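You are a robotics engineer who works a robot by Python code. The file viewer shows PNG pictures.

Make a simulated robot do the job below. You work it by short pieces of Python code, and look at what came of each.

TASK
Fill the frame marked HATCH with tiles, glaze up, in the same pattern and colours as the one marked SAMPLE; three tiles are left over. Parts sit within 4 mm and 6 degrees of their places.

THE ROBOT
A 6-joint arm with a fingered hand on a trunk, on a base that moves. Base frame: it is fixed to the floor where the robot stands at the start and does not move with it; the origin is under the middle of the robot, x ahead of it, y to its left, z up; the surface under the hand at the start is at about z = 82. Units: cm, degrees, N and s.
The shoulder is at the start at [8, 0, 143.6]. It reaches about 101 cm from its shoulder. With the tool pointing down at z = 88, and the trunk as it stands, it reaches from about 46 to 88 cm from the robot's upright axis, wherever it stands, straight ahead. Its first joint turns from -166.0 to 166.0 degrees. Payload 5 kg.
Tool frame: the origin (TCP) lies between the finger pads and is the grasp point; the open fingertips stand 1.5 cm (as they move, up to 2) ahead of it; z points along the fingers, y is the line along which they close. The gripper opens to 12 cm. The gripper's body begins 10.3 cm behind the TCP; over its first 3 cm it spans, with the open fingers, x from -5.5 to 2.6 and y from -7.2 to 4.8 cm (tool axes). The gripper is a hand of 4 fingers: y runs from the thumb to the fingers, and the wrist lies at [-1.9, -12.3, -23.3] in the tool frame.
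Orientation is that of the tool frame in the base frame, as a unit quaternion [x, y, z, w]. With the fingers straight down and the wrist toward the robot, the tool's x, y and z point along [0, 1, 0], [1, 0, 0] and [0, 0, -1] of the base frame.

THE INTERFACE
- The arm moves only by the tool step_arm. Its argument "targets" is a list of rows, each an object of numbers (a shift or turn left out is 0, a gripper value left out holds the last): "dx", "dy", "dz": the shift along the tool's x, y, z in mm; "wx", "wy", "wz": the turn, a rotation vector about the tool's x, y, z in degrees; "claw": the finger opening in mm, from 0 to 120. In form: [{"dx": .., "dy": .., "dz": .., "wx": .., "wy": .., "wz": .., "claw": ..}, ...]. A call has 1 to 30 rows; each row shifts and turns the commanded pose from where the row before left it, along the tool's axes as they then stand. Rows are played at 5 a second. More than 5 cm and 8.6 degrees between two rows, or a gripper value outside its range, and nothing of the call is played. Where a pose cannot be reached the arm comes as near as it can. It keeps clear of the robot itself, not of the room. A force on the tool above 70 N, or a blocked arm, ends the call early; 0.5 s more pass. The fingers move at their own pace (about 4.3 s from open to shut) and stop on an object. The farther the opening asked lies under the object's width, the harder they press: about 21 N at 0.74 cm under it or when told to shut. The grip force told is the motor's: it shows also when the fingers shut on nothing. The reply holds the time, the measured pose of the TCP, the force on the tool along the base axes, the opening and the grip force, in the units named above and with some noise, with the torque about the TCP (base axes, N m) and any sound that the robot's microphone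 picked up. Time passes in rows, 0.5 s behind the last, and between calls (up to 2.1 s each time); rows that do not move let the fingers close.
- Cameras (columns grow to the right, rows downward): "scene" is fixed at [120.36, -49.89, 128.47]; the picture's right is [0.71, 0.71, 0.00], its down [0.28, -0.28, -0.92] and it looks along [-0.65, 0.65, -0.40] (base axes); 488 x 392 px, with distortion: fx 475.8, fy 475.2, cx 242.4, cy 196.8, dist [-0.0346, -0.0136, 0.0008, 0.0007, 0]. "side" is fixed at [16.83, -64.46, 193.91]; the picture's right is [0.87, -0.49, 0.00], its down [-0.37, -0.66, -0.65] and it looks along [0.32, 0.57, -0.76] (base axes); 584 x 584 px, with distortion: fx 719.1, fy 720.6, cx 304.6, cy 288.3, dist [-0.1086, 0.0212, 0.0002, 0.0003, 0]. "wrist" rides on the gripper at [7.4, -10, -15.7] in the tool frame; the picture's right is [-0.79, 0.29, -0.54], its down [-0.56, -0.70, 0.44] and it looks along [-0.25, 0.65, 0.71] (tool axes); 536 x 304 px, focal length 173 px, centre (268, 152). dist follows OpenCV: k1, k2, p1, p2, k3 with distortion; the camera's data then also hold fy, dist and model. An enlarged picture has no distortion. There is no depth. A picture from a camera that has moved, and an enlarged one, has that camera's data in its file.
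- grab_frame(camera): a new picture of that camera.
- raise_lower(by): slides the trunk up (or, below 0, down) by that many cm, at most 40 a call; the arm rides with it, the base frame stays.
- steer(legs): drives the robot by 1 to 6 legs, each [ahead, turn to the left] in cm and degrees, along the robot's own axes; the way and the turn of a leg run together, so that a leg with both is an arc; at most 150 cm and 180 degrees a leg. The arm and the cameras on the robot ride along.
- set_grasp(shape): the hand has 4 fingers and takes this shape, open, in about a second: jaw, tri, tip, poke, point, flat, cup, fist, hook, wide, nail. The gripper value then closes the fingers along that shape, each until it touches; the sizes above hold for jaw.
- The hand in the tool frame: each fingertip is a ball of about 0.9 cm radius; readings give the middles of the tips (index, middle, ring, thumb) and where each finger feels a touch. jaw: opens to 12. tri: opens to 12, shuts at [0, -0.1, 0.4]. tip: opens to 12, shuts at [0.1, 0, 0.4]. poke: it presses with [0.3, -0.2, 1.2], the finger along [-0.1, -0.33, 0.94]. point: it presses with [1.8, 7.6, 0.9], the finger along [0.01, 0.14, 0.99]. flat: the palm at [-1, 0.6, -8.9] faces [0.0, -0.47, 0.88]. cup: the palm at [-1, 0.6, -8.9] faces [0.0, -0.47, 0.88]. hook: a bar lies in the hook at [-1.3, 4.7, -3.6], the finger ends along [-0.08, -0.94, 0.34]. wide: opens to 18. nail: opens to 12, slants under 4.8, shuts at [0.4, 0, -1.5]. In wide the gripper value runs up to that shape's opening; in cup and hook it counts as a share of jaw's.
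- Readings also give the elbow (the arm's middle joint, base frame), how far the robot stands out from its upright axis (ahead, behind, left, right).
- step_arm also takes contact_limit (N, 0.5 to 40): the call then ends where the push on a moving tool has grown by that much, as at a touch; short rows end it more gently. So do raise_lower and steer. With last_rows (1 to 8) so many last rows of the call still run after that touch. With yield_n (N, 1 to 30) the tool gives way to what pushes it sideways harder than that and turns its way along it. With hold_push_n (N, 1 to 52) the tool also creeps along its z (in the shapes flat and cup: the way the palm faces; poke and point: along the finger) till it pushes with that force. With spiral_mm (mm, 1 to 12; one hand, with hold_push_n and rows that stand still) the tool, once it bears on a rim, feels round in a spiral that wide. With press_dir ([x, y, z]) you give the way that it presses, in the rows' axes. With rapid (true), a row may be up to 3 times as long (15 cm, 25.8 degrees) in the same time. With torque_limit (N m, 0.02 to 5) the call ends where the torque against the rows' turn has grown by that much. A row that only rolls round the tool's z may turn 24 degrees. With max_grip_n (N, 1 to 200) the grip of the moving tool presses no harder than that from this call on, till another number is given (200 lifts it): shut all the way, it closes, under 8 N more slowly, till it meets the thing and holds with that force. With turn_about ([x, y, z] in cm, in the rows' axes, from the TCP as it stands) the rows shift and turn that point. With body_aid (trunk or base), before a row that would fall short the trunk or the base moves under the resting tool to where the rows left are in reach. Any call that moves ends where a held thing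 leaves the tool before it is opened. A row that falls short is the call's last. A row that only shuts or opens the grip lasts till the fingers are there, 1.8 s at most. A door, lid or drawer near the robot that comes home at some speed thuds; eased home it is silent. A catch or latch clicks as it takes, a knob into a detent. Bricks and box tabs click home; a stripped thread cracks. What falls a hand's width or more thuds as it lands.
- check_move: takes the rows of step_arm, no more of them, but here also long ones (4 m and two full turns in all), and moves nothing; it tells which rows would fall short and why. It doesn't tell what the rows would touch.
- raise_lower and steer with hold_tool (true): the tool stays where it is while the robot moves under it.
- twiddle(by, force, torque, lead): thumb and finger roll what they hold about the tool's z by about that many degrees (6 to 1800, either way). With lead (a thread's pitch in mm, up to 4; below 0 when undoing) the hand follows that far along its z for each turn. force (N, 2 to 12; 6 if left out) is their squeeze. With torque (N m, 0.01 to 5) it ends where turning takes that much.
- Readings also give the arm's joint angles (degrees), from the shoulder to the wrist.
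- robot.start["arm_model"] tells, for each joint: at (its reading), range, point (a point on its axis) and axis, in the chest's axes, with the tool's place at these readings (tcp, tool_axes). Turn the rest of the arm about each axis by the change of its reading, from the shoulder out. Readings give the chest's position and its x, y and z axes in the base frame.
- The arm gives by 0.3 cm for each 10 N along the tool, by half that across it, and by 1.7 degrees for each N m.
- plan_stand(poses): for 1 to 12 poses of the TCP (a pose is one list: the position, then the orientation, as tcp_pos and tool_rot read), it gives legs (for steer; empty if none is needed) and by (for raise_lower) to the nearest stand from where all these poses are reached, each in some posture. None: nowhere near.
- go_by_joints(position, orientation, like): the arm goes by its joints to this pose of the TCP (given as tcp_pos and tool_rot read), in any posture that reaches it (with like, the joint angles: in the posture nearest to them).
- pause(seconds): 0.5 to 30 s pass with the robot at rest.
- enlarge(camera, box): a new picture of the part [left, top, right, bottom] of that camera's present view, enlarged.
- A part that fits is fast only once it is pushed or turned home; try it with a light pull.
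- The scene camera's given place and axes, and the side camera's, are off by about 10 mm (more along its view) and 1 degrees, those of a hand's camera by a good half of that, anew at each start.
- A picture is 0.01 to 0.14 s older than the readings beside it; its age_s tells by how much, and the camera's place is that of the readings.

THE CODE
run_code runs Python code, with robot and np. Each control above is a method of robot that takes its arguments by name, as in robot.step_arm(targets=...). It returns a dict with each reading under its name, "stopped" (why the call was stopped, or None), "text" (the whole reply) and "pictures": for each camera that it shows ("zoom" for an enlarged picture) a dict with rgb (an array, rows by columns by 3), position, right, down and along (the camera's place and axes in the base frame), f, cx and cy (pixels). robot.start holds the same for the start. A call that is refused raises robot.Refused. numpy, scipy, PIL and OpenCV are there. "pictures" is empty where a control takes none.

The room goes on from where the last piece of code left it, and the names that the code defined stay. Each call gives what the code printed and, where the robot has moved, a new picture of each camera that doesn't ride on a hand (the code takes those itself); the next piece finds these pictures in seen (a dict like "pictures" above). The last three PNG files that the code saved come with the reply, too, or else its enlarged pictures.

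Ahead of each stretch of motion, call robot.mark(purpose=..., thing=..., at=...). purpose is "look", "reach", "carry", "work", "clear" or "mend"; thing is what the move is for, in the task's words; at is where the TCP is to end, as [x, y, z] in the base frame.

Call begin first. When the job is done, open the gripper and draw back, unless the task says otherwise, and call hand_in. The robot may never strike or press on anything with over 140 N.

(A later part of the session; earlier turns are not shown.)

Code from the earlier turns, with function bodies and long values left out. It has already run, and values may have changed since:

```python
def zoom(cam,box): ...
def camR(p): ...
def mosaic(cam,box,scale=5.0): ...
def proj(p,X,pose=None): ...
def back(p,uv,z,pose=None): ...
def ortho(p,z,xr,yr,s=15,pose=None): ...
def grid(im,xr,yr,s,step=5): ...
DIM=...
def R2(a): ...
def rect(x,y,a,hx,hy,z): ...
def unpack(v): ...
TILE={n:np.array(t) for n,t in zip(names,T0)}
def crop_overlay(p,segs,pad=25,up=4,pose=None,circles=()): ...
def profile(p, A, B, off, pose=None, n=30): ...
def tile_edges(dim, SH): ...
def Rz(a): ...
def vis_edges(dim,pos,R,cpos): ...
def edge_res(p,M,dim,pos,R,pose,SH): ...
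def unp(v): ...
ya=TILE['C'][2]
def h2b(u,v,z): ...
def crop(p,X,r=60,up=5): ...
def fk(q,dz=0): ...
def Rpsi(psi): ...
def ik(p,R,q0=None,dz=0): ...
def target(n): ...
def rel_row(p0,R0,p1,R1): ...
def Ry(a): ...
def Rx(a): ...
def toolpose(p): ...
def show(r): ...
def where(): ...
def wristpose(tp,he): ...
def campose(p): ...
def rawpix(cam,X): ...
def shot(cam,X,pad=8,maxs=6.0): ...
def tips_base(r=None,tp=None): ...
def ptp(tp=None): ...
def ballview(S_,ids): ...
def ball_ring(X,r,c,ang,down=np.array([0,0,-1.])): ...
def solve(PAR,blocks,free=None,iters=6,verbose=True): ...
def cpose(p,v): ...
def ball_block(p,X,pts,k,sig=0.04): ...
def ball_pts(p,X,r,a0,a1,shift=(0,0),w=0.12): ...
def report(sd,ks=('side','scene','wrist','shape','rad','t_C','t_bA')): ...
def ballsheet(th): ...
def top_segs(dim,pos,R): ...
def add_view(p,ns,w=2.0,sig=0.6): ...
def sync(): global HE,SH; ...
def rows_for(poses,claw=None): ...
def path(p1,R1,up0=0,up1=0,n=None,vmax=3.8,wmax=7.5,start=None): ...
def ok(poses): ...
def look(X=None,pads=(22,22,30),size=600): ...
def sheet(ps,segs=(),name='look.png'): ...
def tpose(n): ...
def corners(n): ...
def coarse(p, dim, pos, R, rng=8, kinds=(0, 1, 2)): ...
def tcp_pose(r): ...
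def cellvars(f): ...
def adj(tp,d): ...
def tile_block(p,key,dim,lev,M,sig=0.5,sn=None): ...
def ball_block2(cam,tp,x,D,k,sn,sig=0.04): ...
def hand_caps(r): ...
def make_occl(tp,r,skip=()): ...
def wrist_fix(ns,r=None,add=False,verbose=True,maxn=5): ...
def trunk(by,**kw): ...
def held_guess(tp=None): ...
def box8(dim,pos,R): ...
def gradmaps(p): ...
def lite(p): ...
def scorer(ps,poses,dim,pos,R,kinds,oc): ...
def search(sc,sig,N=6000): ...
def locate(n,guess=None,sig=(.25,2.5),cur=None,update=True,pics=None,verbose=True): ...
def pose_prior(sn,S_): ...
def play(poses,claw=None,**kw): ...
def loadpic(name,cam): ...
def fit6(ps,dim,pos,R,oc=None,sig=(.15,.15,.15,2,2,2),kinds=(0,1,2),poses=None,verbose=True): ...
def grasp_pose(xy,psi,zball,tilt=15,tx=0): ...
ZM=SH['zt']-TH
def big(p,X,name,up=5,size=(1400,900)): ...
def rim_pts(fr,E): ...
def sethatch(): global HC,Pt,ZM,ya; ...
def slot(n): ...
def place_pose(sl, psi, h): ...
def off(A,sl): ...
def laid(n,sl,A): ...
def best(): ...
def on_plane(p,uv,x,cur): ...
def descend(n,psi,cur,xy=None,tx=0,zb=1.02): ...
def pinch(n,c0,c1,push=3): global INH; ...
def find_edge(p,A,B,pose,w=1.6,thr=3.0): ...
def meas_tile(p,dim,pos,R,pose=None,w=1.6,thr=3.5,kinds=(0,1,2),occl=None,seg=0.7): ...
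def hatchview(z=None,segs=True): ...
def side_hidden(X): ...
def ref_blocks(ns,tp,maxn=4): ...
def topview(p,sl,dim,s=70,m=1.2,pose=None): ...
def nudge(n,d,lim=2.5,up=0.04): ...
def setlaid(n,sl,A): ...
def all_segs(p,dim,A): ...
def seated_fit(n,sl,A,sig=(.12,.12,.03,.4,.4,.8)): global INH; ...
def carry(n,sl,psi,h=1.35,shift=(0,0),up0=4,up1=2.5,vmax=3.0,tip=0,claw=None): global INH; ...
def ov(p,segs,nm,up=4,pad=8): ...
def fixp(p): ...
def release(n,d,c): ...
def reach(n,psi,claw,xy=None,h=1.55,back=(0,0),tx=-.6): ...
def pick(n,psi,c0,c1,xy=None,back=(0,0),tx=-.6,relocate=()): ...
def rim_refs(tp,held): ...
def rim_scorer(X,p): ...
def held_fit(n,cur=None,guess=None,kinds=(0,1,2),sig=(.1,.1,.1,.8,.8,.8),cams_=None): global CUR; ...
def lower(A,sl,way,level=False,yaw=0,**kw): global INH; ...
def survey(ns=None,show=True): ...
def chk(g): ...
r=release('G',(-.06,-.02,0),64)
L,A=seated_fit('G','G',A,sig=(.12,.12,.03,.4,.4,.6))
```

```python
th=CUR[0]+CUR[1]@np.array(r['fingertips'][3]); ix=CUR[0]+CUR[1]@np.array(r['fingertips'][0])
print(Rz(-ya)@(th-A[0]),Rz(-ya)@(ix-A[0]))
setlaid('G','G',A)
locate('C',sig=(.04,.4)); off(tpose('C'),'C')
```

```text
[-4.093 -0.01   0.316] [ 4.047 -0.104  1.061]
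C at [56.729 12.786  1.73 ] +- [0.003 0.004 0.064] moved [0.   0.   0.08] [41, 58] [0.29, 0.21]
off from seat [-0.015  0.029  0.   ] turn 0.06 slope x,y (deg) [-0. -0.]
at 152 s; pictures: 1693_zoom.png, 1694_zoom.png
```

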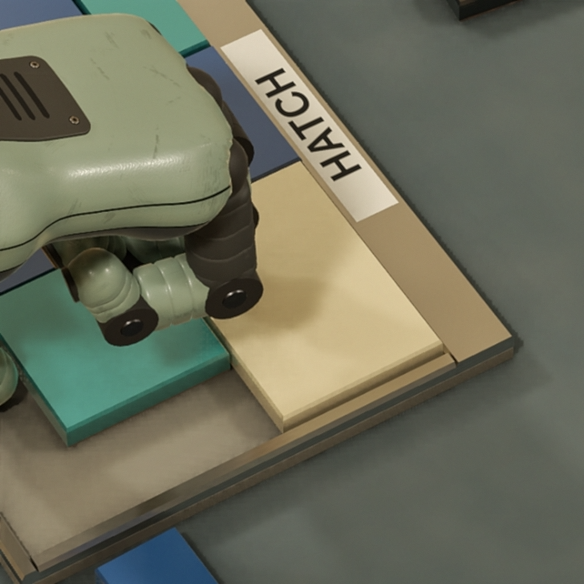

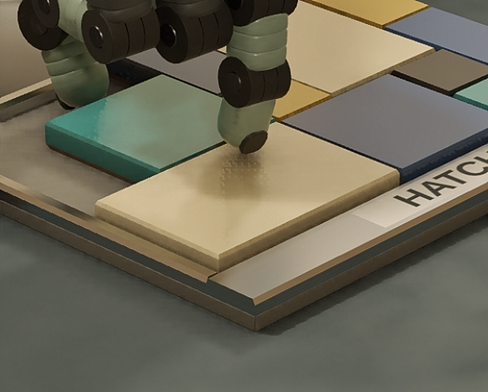

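```python
r=nudge('G',(.54,0),up=0)
L,A=seated_fit('G','G',A,sig=(.12,.12,.03,.4,.4,.6))
```

```text
stopped: None | F [-0.6, 0.3, 0.3] width 6.43 grip 0.1 tips [-0.02, 4.02, 0.54] [0.01, -4.29, 0.28]
   touch : [None, None, None, [-0.02, -3.52, 0.75]]
  pose-cmd [-0.036  0.131 -0.005] [-0.13 -0.08 -0.04] tool [51.18 14.33 85.63] psi 1.34 lean [-7.07  1.94 -0.12]
tile [50.887 14.229 84.578] [ 1.77 -0.08  0.25] [44, 43, 42, ('y', 13), ('bB', 17), ('B', 24), ('D', 60), ('kA', 17), ('rim', 8), ('rim', 8)] [0.66, 0.46, 0.44, 0.65, 0.32, 0.55, 0.29, 0.44, 0.78, 0.78] 
   d [ 0.02  0.03 -0.04 -0.02 -0.08  0.07] from guess [ 0.19  0.15  0.05  0.25 -0.08  0.1 ] in hand [-0.05 -0.5   0.99]
off from seat [0.191 0.141 0.054] turn 0.10 slope x,y (deg) [0.08 0.25]
at 153 s; pictures: scene, side, tv.png, look.png
```

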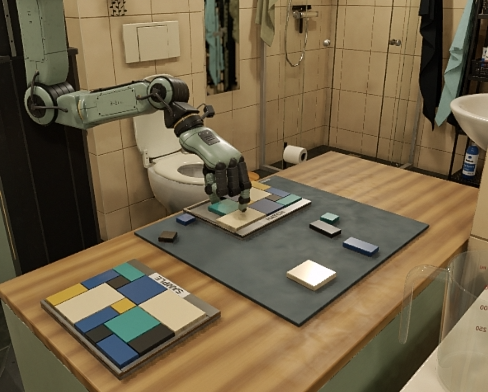

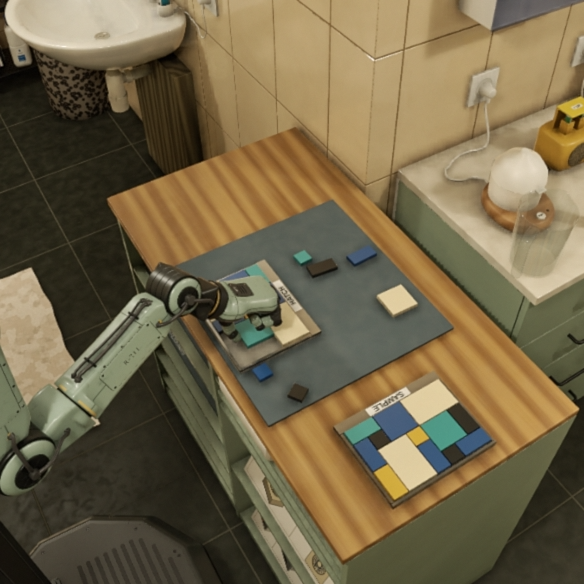

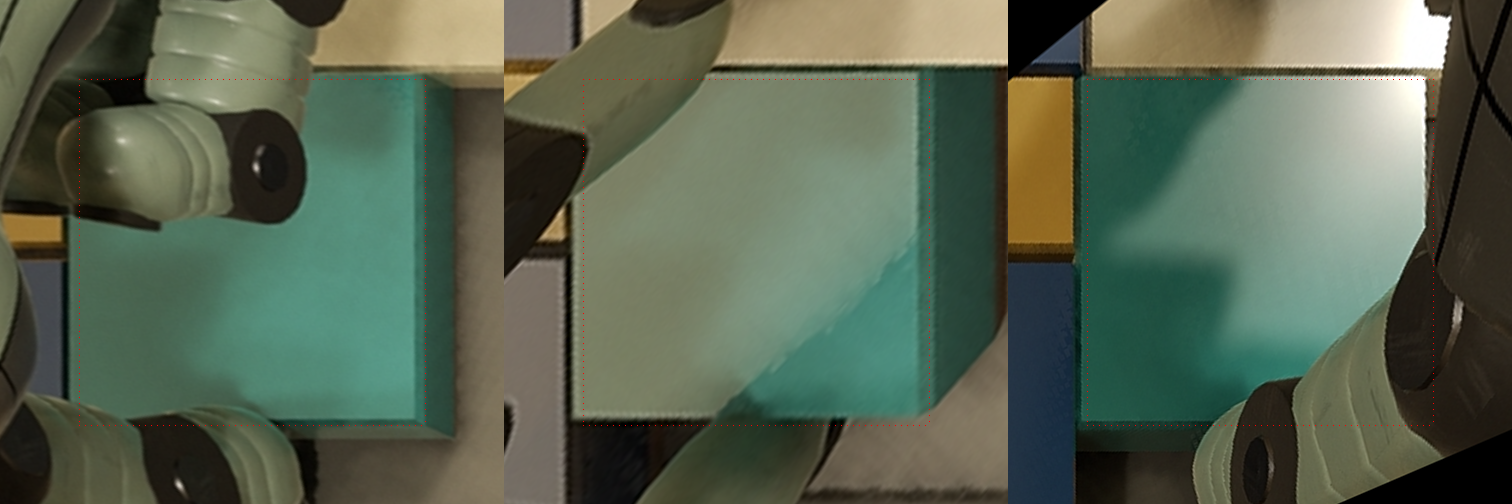

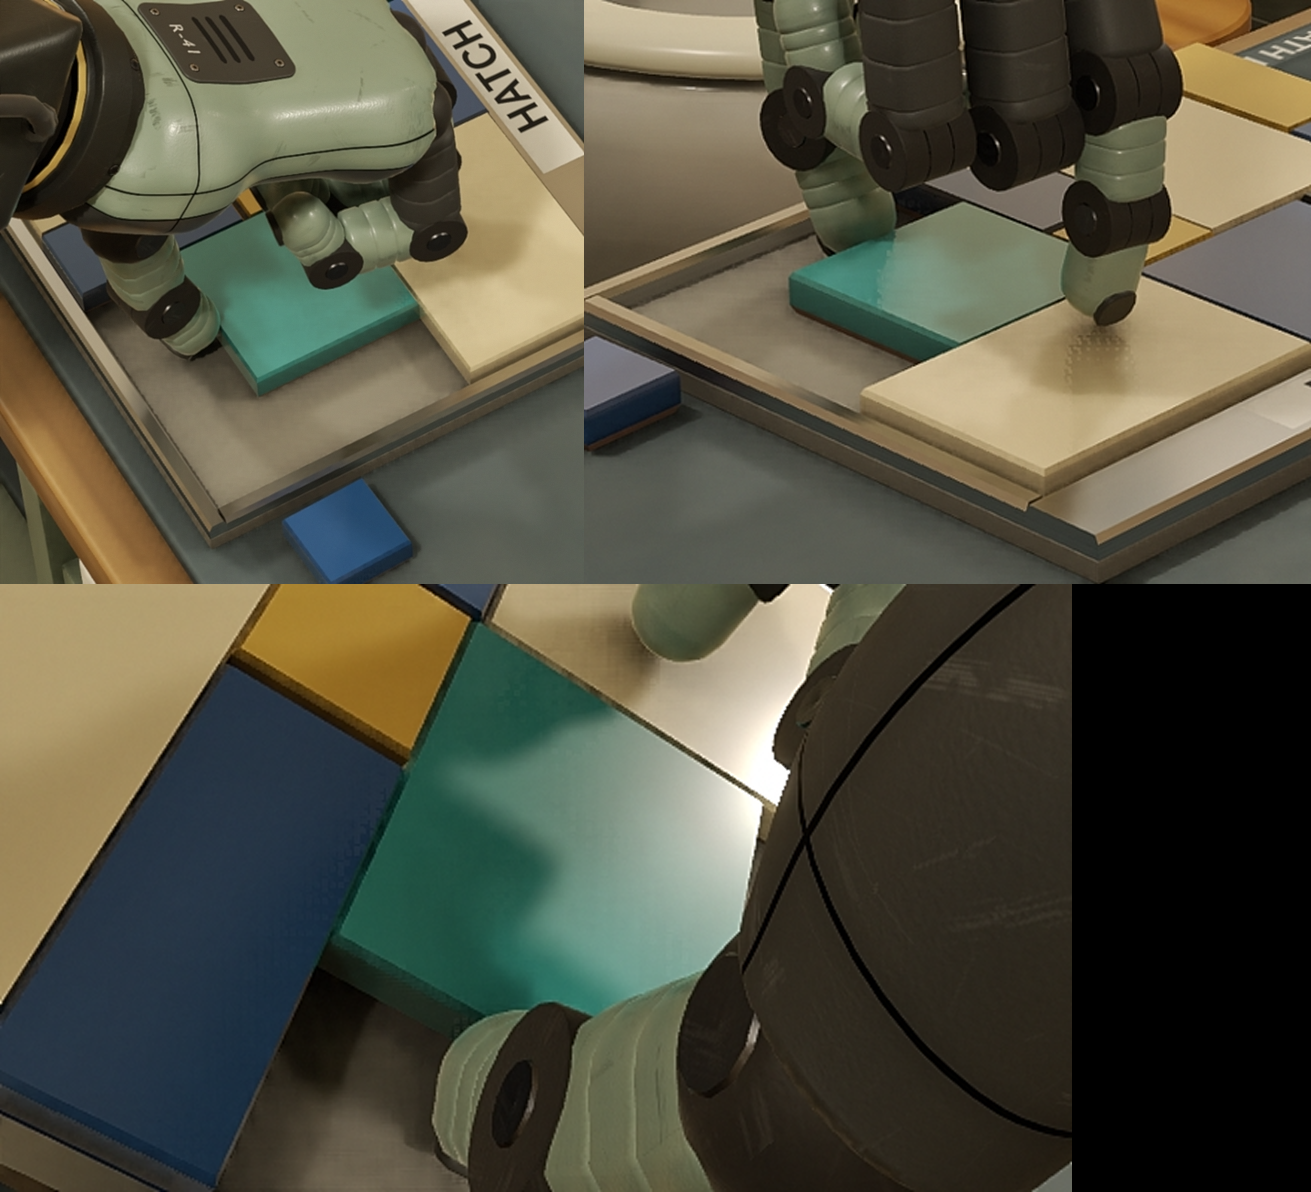

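```python
setlaid('G','G',(slot('G')+Rz(ya)@np.array([.09,.18,0]),Rz(ya)))
locate('K',sig=(.05,.5))
L,A=pick('K',TILE['K'][2],68,41,back=(-.25,0),relocate=('G','D','y','bB','C','Y'))
```

```text
K at [70.878 22.316 -4.847] +- [0.004 0.003 0.108] moved [ 0. -0. -0.] [48, 44] [0.34, 0.11]
12 rows; z [85.8, 86.3, 87.1, 87.7, 88.3, 88.6, 88.6, 88.4, 88.1, 87.4, 86.5, 85.9]
stopped: None | F [-0.7, 0.1, 0.7] width 6.65 grip 0.0 tips [-0.02, 4.19, 0.57] [0.04, -4.45, 0.39]
  pose-cmd [-0.132  0.056  0.116] [-0.12 -0.2   0.05] tool [70.82 22.35 85.98] psi -4.80 lean [-0.81  1.9  -0.01]
G at [50.797 14.273  1.81 ] +- [0.003 0.004 0.085] moved [0.01 0.01 0.14] [48, 37] [0.24, 0.25]
off from seat [0.101 0.187 0.   ] turn 0.14 slope x,y (deg) [-0. -0.]
D at [48.898 23.01  91.894] +- [0.003 0.004 0.074] moved [-0.01  0.13  0.11] [52, 49] [0.62, 0.37]
off from seat [-0.042 -0.028  0.   ] turn 0.22 slope x,y (deg) [-0. -0.]
y at [52.125 18.721 91.828] +- [0.005 0.006 0.293] moved [ 0.01  0.23 -0.82] [23, 16] [0.43, 0.22]
off from seat [0.048 0.093 0.   ] turn 0.16 slope x,y (deg) [-0. -0.]
bB at [47.549 18.583 92.241] +- [0.005 0.004 0.146] moved [0.01 0.16 0.63] [33, 29] [0.55, 0.47]
off from seat [-0.009  0.088  0.   ] turn 0.57 slope x,y (deg) [-0. -0.]
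C at [56.734 12.788  1.699] +- [0.002 0.003 0.05 ] moved [ 0.01  0.   -0.03] [63, 63] [0.25, 0.16]
off from seat [-0.01   0.031  0.   ] turn 0.03 slope x,y (deg) [-0. -0.]
Y at [47.341 27.531 91.744] +- [0.008 0.006 0.211] moved [-0.01  0.06 -0.3 ] [14, 33] [0.27, 0.43]
off from seat [0.055 0.015 0.   ] turn 0.07 slope x,y (deg) [-0. -0.]
K [-0.5  0. ] 2.2 23; xt [-1.5  0. ] 2.4 30; n 65 mad 0.42 step 0.0
d [ 0.007 -0.012  0.014 -0.003 -0.033  0.049] +- [0.007 0.004 0.016 0.055 0.055 0.046] tcp read [70.82, 22.35, 85.98] true-cmd [-0.05   0.133  0.161]
tool [70.901 22.427 86.025] psi -4.80 lean [-0.77  1.93 -0.01]
stopped: None | F [-1.0, 0.2, 1.4] width 6.66 grip 0.0 tips [-0.02, 4.19, 0.57] [0.04, -4.45, 0.39]
   touch : [None, None, None, [0.37, -4.9, 1.52]]
  pose-cmd [-0.062 -0.114  0.066] [-0.12 -0.2   0.05] tool [70.89 22.18 84.38] psi -4.80 lean [-0.81  1.9  -0.01]
stopped: None | F [-1.4, 0.1, 4.4] width 5.1 grip 20.7 tips [-0.01, 3.39, 0.51] [-0.02, -3.83, 0.33]
   mean force : [-0.97, -0.1, 3.09]
   touch : [[-0.04, 2.86, 0.61], None, None, [0.06, -3.06, 0.58]]
  pose-cmd [-0.112 -0.054  0.006] [-0.03  0.04  0.06] tool [70.84 22.24 84.32] psi -4.79 lean [-0.57  1.97 -0.01]
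tile [70.717 22.337 83.924] [-4.5  -0.01  0.47] [45, 51, 35, ('xt', 24)] [0.17, 0.13, 0.1, 0.22] 
   d [ 0.03  0.05  0.07 -0.06  0.03 -0.01] from guess [-0.18 -0.04 -0.07  0.53 -0.07  0.36] in hand [ 0.   -0.15  0.47]
in hand [ 0.07 -0.13  0.4 ] shift [-0.16  0.02  0.01]
at 159 s; pictures: scene, side, look.png
```

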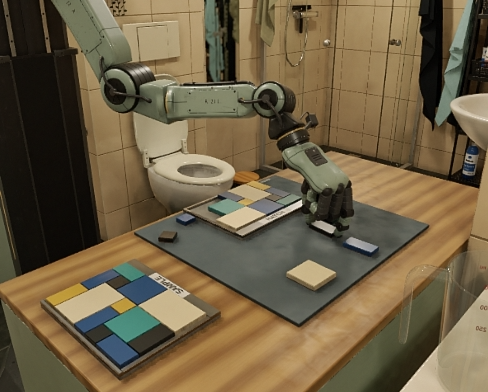

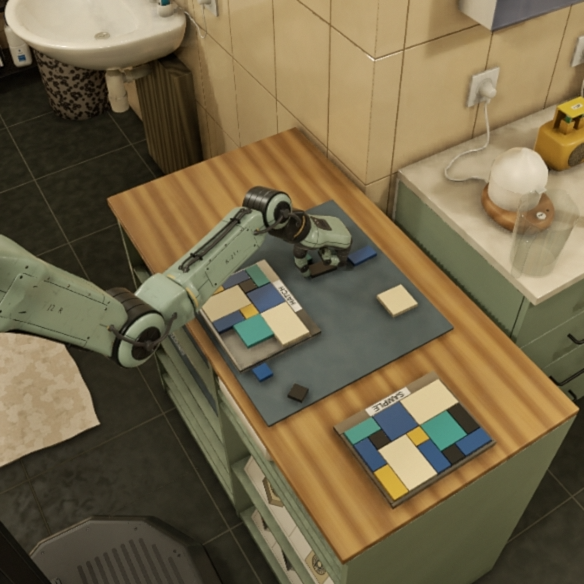

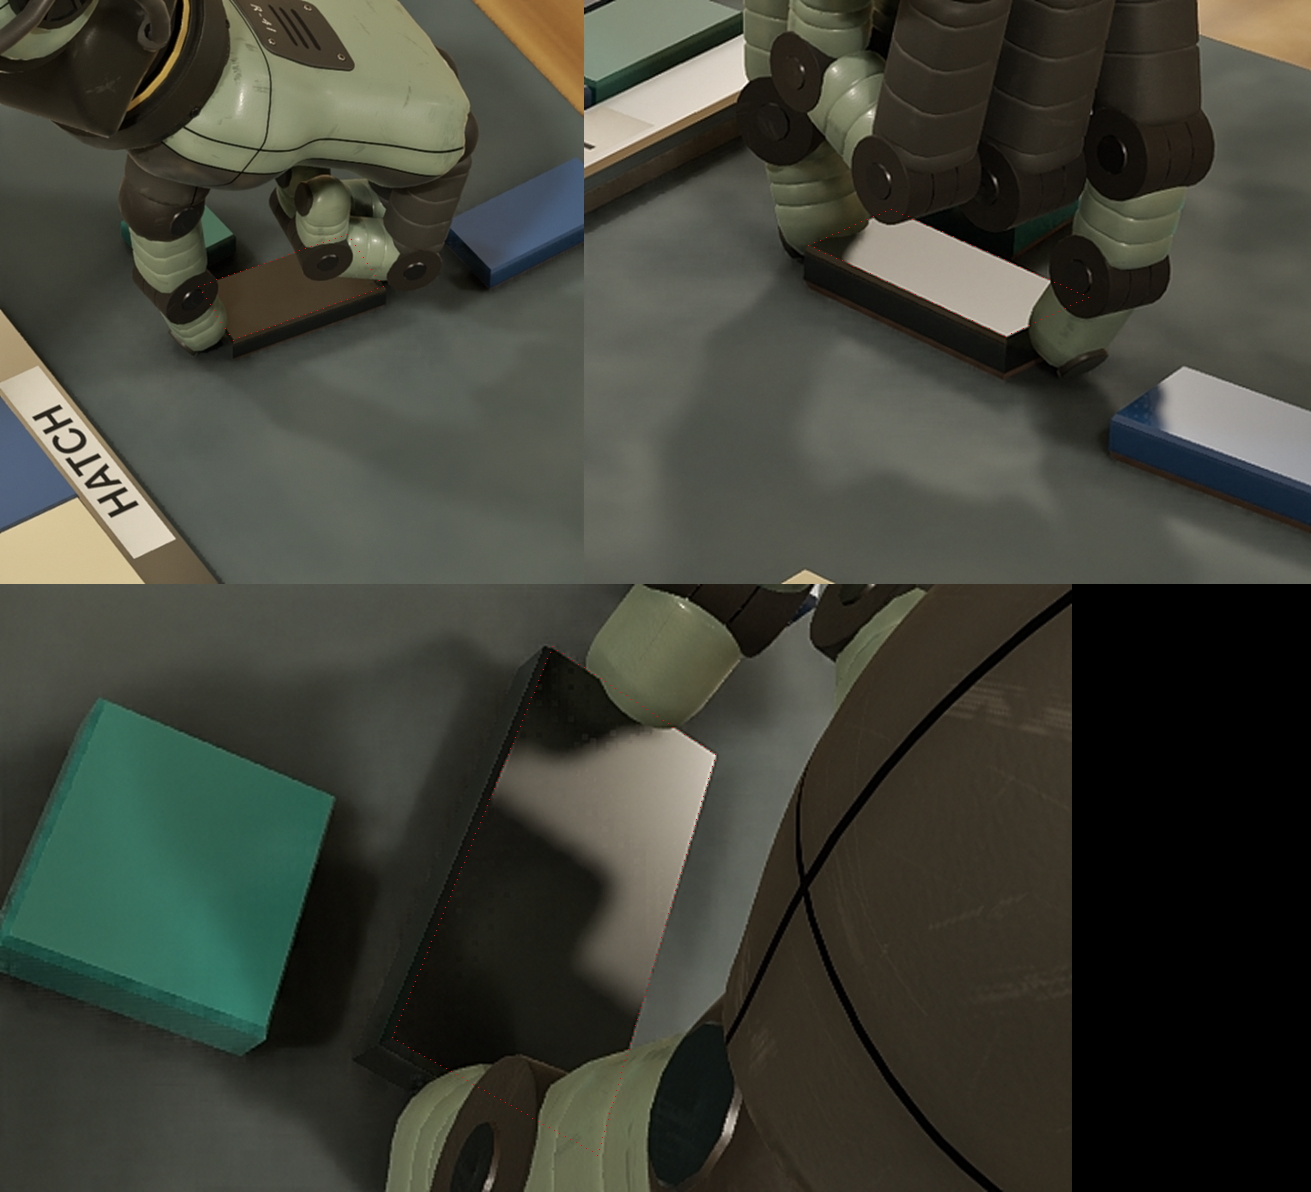

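```python
L,A=carry('K','K',1.67,h=1.75,shift=(-.15,.03),up0=4.8,up1=3,tip=-6.6)
```

```text
15 rows; z [84.5, 84.8, 85.2, 85.7, 86.7, 87.7, 88.4, 88.7, 88.9, 88.9, 88.8, 88.4, 87.8, 87.2, 86.8]
stopped: None | F [0.2, 0.1, -1.1] width 5.06 grip 21.0 tips [-0.01, 3.39, 0.51] [0.01, -3.7, 0.35]
   touch : [[0.02, 2.79, 0.79], None, None, [0.05, -3.09, 0.63]]
  pose-cmd [-0.062 -0.013 -0.127] [-0.19  0.   -0.03] tool [50.71  9.56 86.63] psi 1.21 lean [-7.15  1.38 -0.09]
tile [50.822  9.637 86.112] [ 1.33 -6.51 -0.65] [38, 49, 46, ('G', 39), ('C', 35), ('y', 19), ('bB', 31), ('B', 42), ('rim', 7), ('rim', 7)] [0.13, 0.12, 0.19, 0.5, 0.09, 0.19, 0.36, 0.4, 0.63, 0.57] 
   d [ 0.13  0.01  0.04 -0.04  0.12  0.1 ] from guess [ 0.07 -0.   -0.05 -0.49  0.1  -0.2 ] in hand [-0.   -0.09  0.53]
off from seat [-0.009  0.074  1.587] turn -0.34 slope x,y (deg) [ 6.51 -0.5 ]
at 162 s; pictures: scene, side, look.png
```

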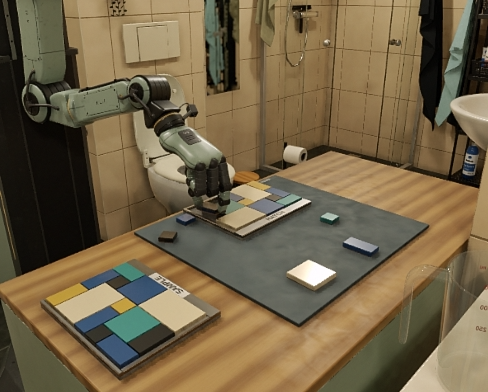

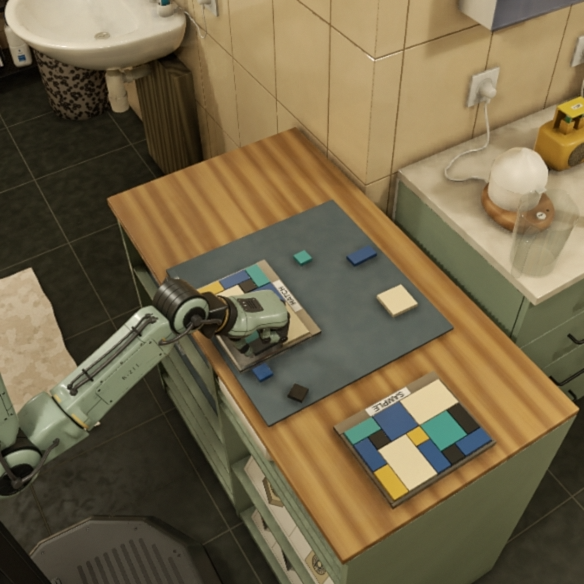

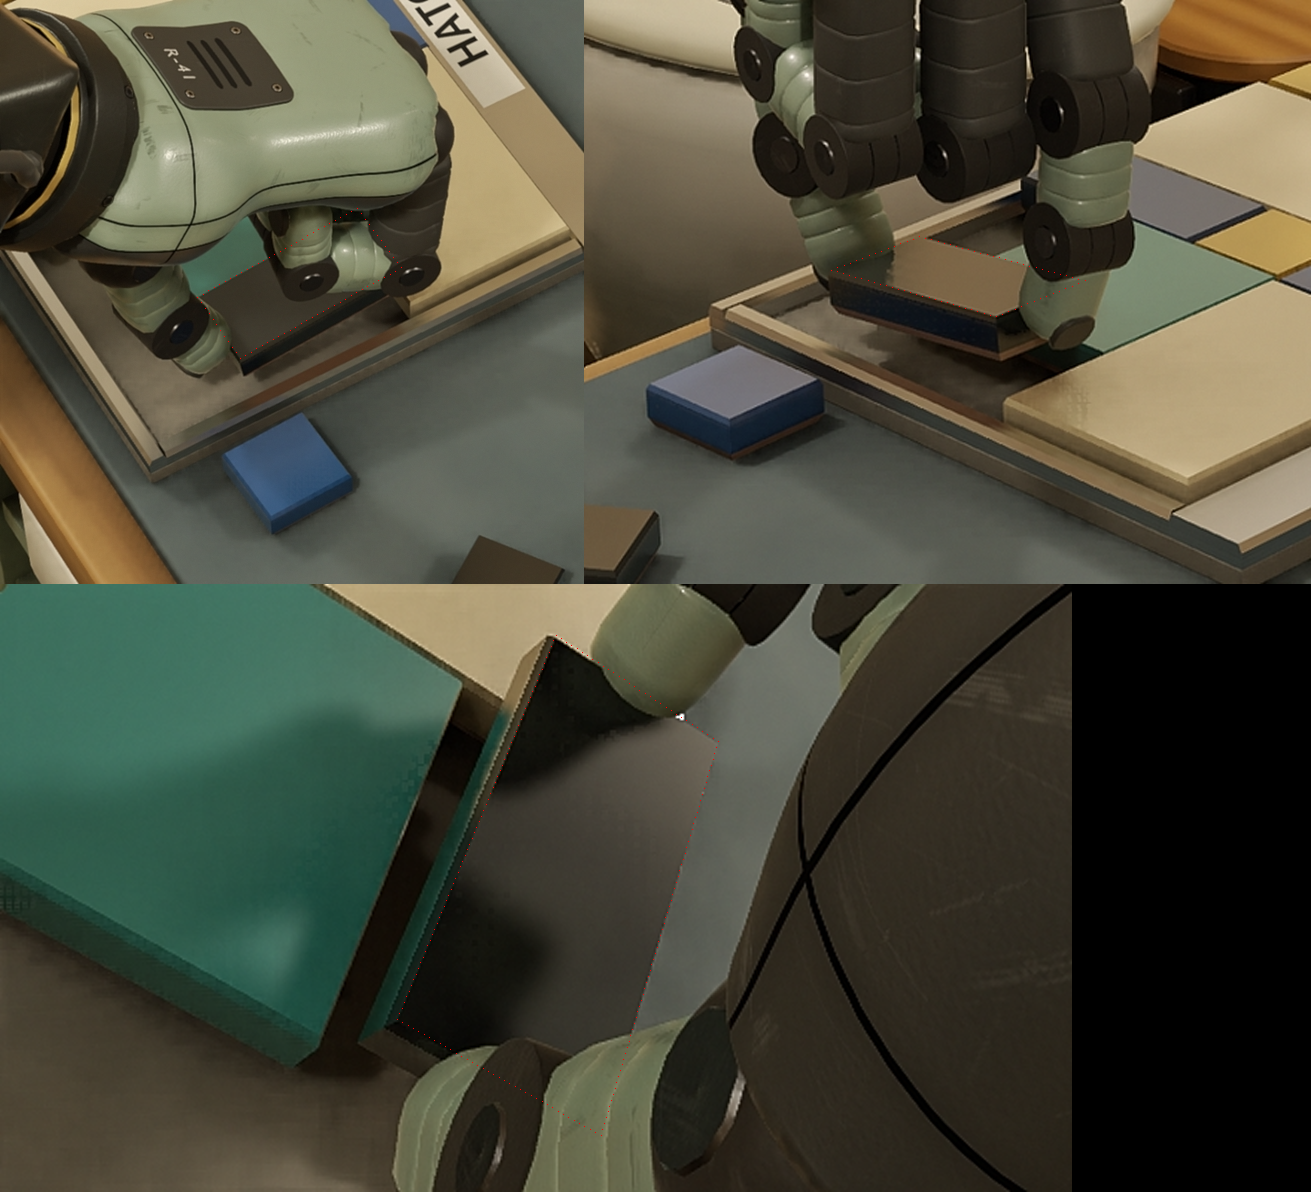

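```python
r=lower(A,'K',[(-.05,.09,1.2),(-.09,.1,.8),(-.09,.1,.58)],contact_limit=4)
L,A=held_fit('K'); off(A,'K'); sheet(L,top_segs(DIM['K'],*A))
```

```text
off from seat [-0.009  0.074  1.587] turn -0.34 slope x,y (deg) [ 6.51 -0.5 ]
stopped: None | F [-0.4, 0.5, -0.4] width 5.03 grip 21.7 tips [-0.01, 3.39, 0.51] [0.01, -3.7, 0.35]
   touch : [[0.04, 2.89, 0.85], None, None, [0.05, -2.99, 0.56]]
  pose-cmd [-0.021 -0.19  -0.068] [-0.03  0.03 -0.41] tool [50.74  9.46 85.57] psi 1.13 lean [-7.15  1.39 -0.09]
tile [50.752  9.594 85.085] [ 0.79 -6.34 -0.41] [35, 49, 46, ('G', 39), ('C', 35), ('y', 19), ('bB', 29), ('B', 40), ('rim', 5), ('rim', 7)] [1.77, 0.35, 0.12, 0.32, 0.21, 0.09, 0.41, 0.3, 0.47, 0.45] 
   d [-0.    0.09  0.01  0.    0.17  0.12] from guess [-0.02  0.    0.02  0.23  0.21 -0.48] in hand [ 0.01 -0.09  0.54]
off from seat [-0.08   0.033  0.561] turn -0.88 slope x,y (deg) [ 6.33 -0.32]
at 163 s; pictures: scene, side, look.png
```

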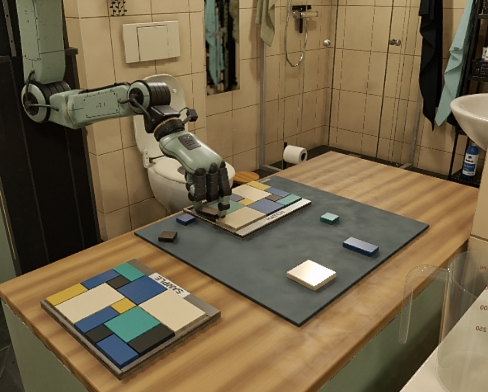

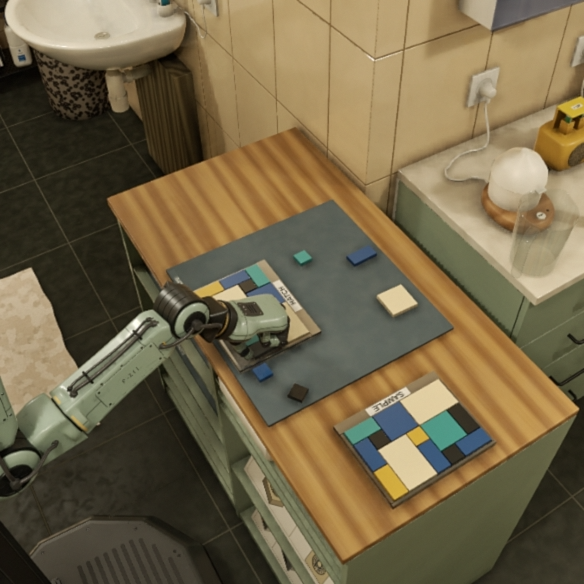

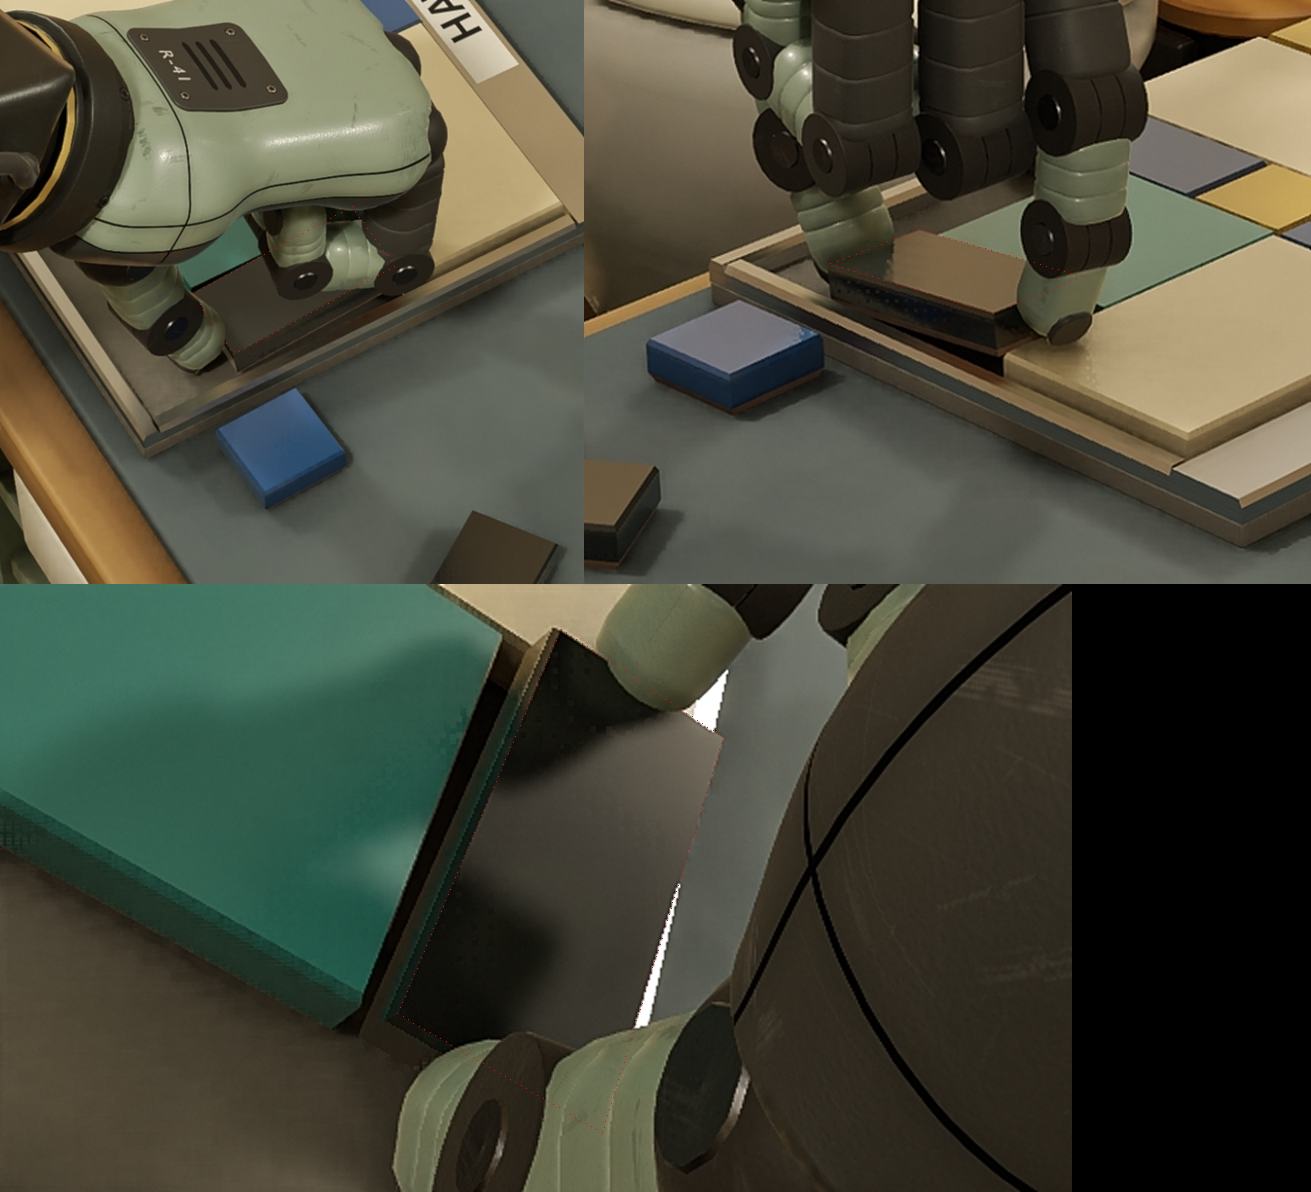

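```python
r=release('K',(.03,.08,0.0),64)
L,A=seated_fit('K','K',A,sig=(.1,.1,.02,.3,.3,.6))
th=CUR[0]+CUR[1]@np.array(r['fingertips'][3]); print(Rz(-ya)@(th-A[0]))
```

```text
stopped: None | F [-0.4, 0.3, 0.8] width 6.36 grip 0.1 tips [0.22, 4.03, 0.52] [-0.03, -4.19, 0.27]
   mean force : [0.03, -0.04, 0.15]
  pose-cmd [-0.028 -0.26  -0.078] [-0.03  0.03 -0.41] tool [50.76  9.47 85.56] psi 1.13 lean [-7.15  1.39 -0.09]
tile [50.927  9.606 84.516] [ 1.53 -0.16  0.48] [38, 38, 40, ('G', 33), ('C', 43), ('y', 17), ('bB', 30), ('B', 38), ('rim', 5), ('rim', 8)] [0.53, 0.2, 0.17, 0.39, 0.16, 0.12, 0.38, 0.33, 0.49, 0.5] 
   d [ 0.    0.08 -0.02  0.01  0.15  0.1 ] from guess [ 0.09  0.04 -0.01  0.48 -0.15 -0.14] in hand [-0.01 -0.01  1.08]
off from seat [ 0.095  0.04  -0.008] turn -0.14 slope x,y (deg) [0.15 0.48]
[-4.249  0.     0.285]
at 165 s; pictures: scene, side, tv.png, look.png
```

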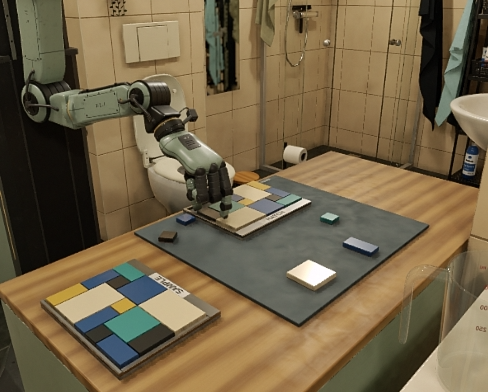

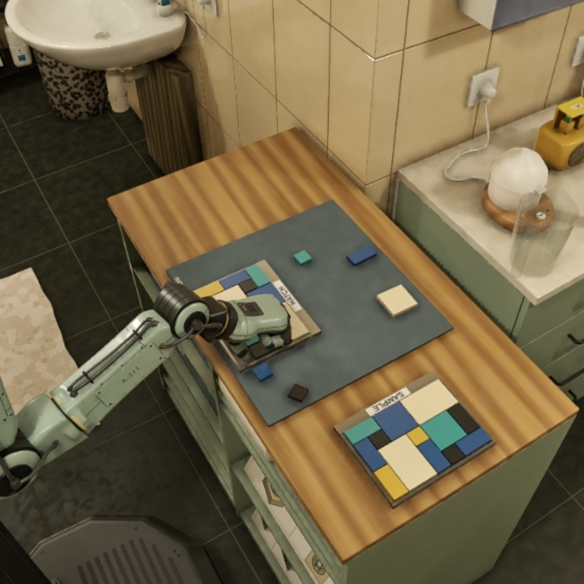

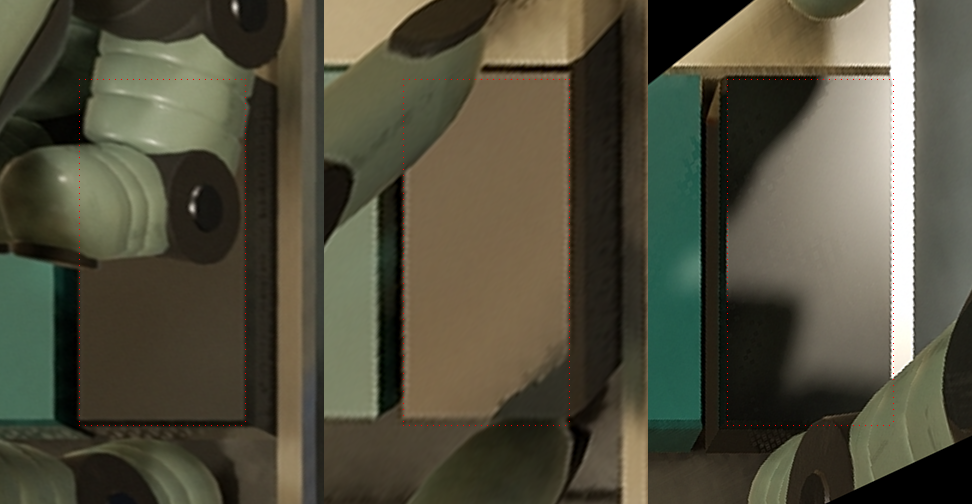

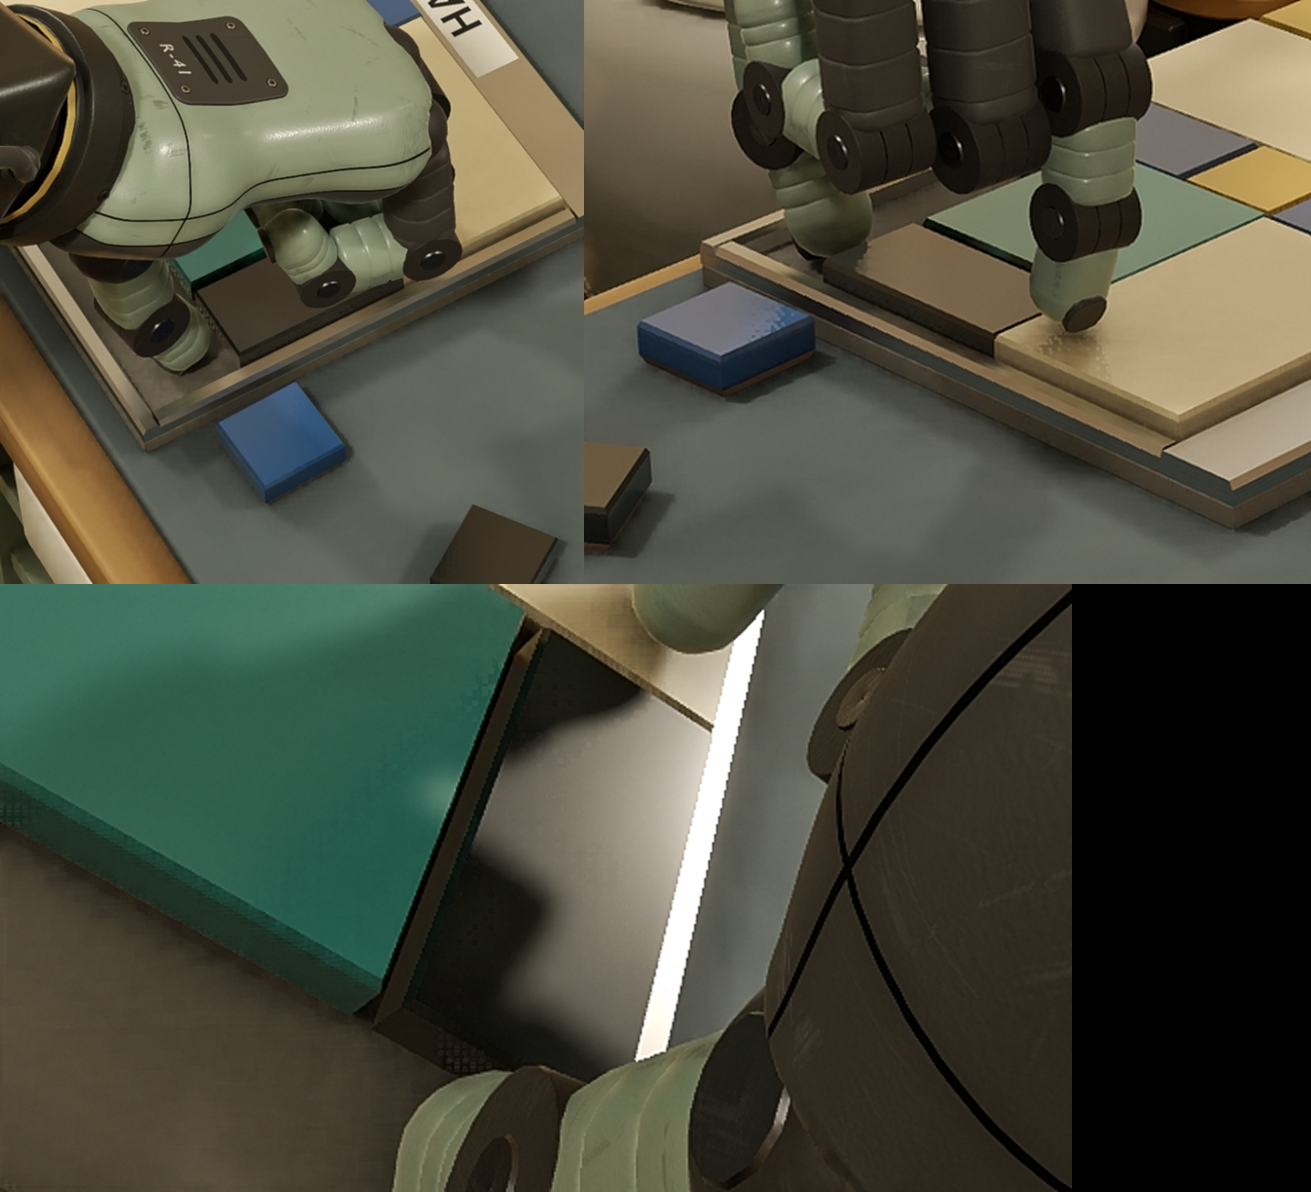

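```python
setlaid('K','K',A)
for s,psi,tp in(('m',91.67,-11),('h',91.67,-4)):
    g=grasp_pose(slot(s)[:2],psi,ZM+2.1,tilt=2,tx=tp); t=chk(g); print(s,psi,tp,t[:60],ik(*g,q0=[-13.7,11.2,0,93.6,37.3,-96.4,-70.1]))
    assert t.startswith('every')
locate('kB',sig=(.05,.5))
L,A=pick('kB',TILE['kB'][2],38,11,relocate=('K',))
```

```text
m 91.67 -11 every row is in reach
fingertips at the last pose, as now be (array([   1.283,    4.862,    0.   ,   95.926,   48.96 , -100.956,  -82.639]), np.float64(2.6528314467871793e-14), np.float64(14.044138306195833))
h 91.67 -4 every row is in reach
fingertips at the last pose, as now be (array([   3.82 ,    5.316,    0.   ,   98.498,   42.445, -105.541,  -83.639]), np.float64(4.7363433632664786e-14), np.float64(9.458569107826946))
kB at [51.437 -1.922 34.706] +- [0.004 0.004 0.201] moved [ 0.01 -0.01 -0.  ] [30, 31] [0.32, 0.15]
9 rows; z [86.1, 87.0, 87.6, 88.3, 88.5, 88.3, 87.6, 86.5, 85.9]
stopped: None | F [0.3, -1.2, 0.6] width 3.48 grip 0.2 tips [0.12, 2.75, 0.5] [0.06, -2.91, 0.46]
  pose-cmd [-0.077  0.072 -0.004] [ 0.23 -0.39  0.45] tool [51.43 -1.82 85.86] psi 35.16 lean [-1.05  1.96 -0.02]
kB [ 1.  -1.5] 2.0 14; xb [ 0.5 -3. ] 2.6 32; K [ 0.5 -5. ] 2.0 35; C [-0.5 -7. ] 2.3 50; G [ 7. -6.] 2.3 40; n 183 mad 0.99 step 0.0039
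d [ 0.027  0.004 -0.105 -0.283  0.085  0.011] +- [0.007 0.004 0.011 0.032 0.038 0.026] tcp read [51.43, -1.82, 85.86] true-cmd [0.021 0.159 0.014]
tool [51.528 -1.733 85.878] psi 35.09 lean [-0.85  1.91 -0.01]
stopped: None | F [0.7, 0.0, 2.8] width 3.54 grip 0.1 tips [0.12, 2.75, 0.5] [0.06, -2.91, 0.46]
   touch : [None, None, None, [0.38, -3.29, 1.52]]
  pose-cmd [-0.107 -0.108  0.086] [ 0.02 -0.01 -0.26] tool [51.4  -2.   84.42] psi 34.45 lean [-0.62  2.01 -0.01]
stopped: None | F [-0.3, -0.4, 3.2] width 2.04 grip 20.6 tips [0.27, 1.85, 0.49] [0.02, -2.29, 0.41]
   mean force : [-0.57, -0.56, 2.83]
   touch : [[0.23, 1.33, 0.59], None, None, [0.01, -1.63, 0.62]]
  pose-cmd [-0.137 -0.108  0.106] [ 0.02 -0.01 -0.26] tool [51.37 -2.   84.44] psi 34.45 lean [-0.62  2.01 -0.01]
tile [51.33  -1.967 83.896] [37.2   0.05  0.13] [28, 26, ('xb', 24), ('K', 35), ('C', 59), ('G', 48), ('y', 20), ('rim', 8), ('rim', 8), ('rim', 8), ('rim', 8)] [0.12, 0.16, 0.22, 0.49, 0.26, 0.19, 0.38, 0.41, 0.36, 0.24, 0.25] 
   d [-0.01  0.08 -0.17  0.05  0.06  0.  ] from guess [-0.18 -0.12  0.1   0.01  0.05  2.49] in hand [ 0.07 -0.18  0.48]
in hand [ 0.08 -0.09  0.6 ] shift [-0.11 -0.04 -0.02]
at 170 s; pictures: scene, side, look.png
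```

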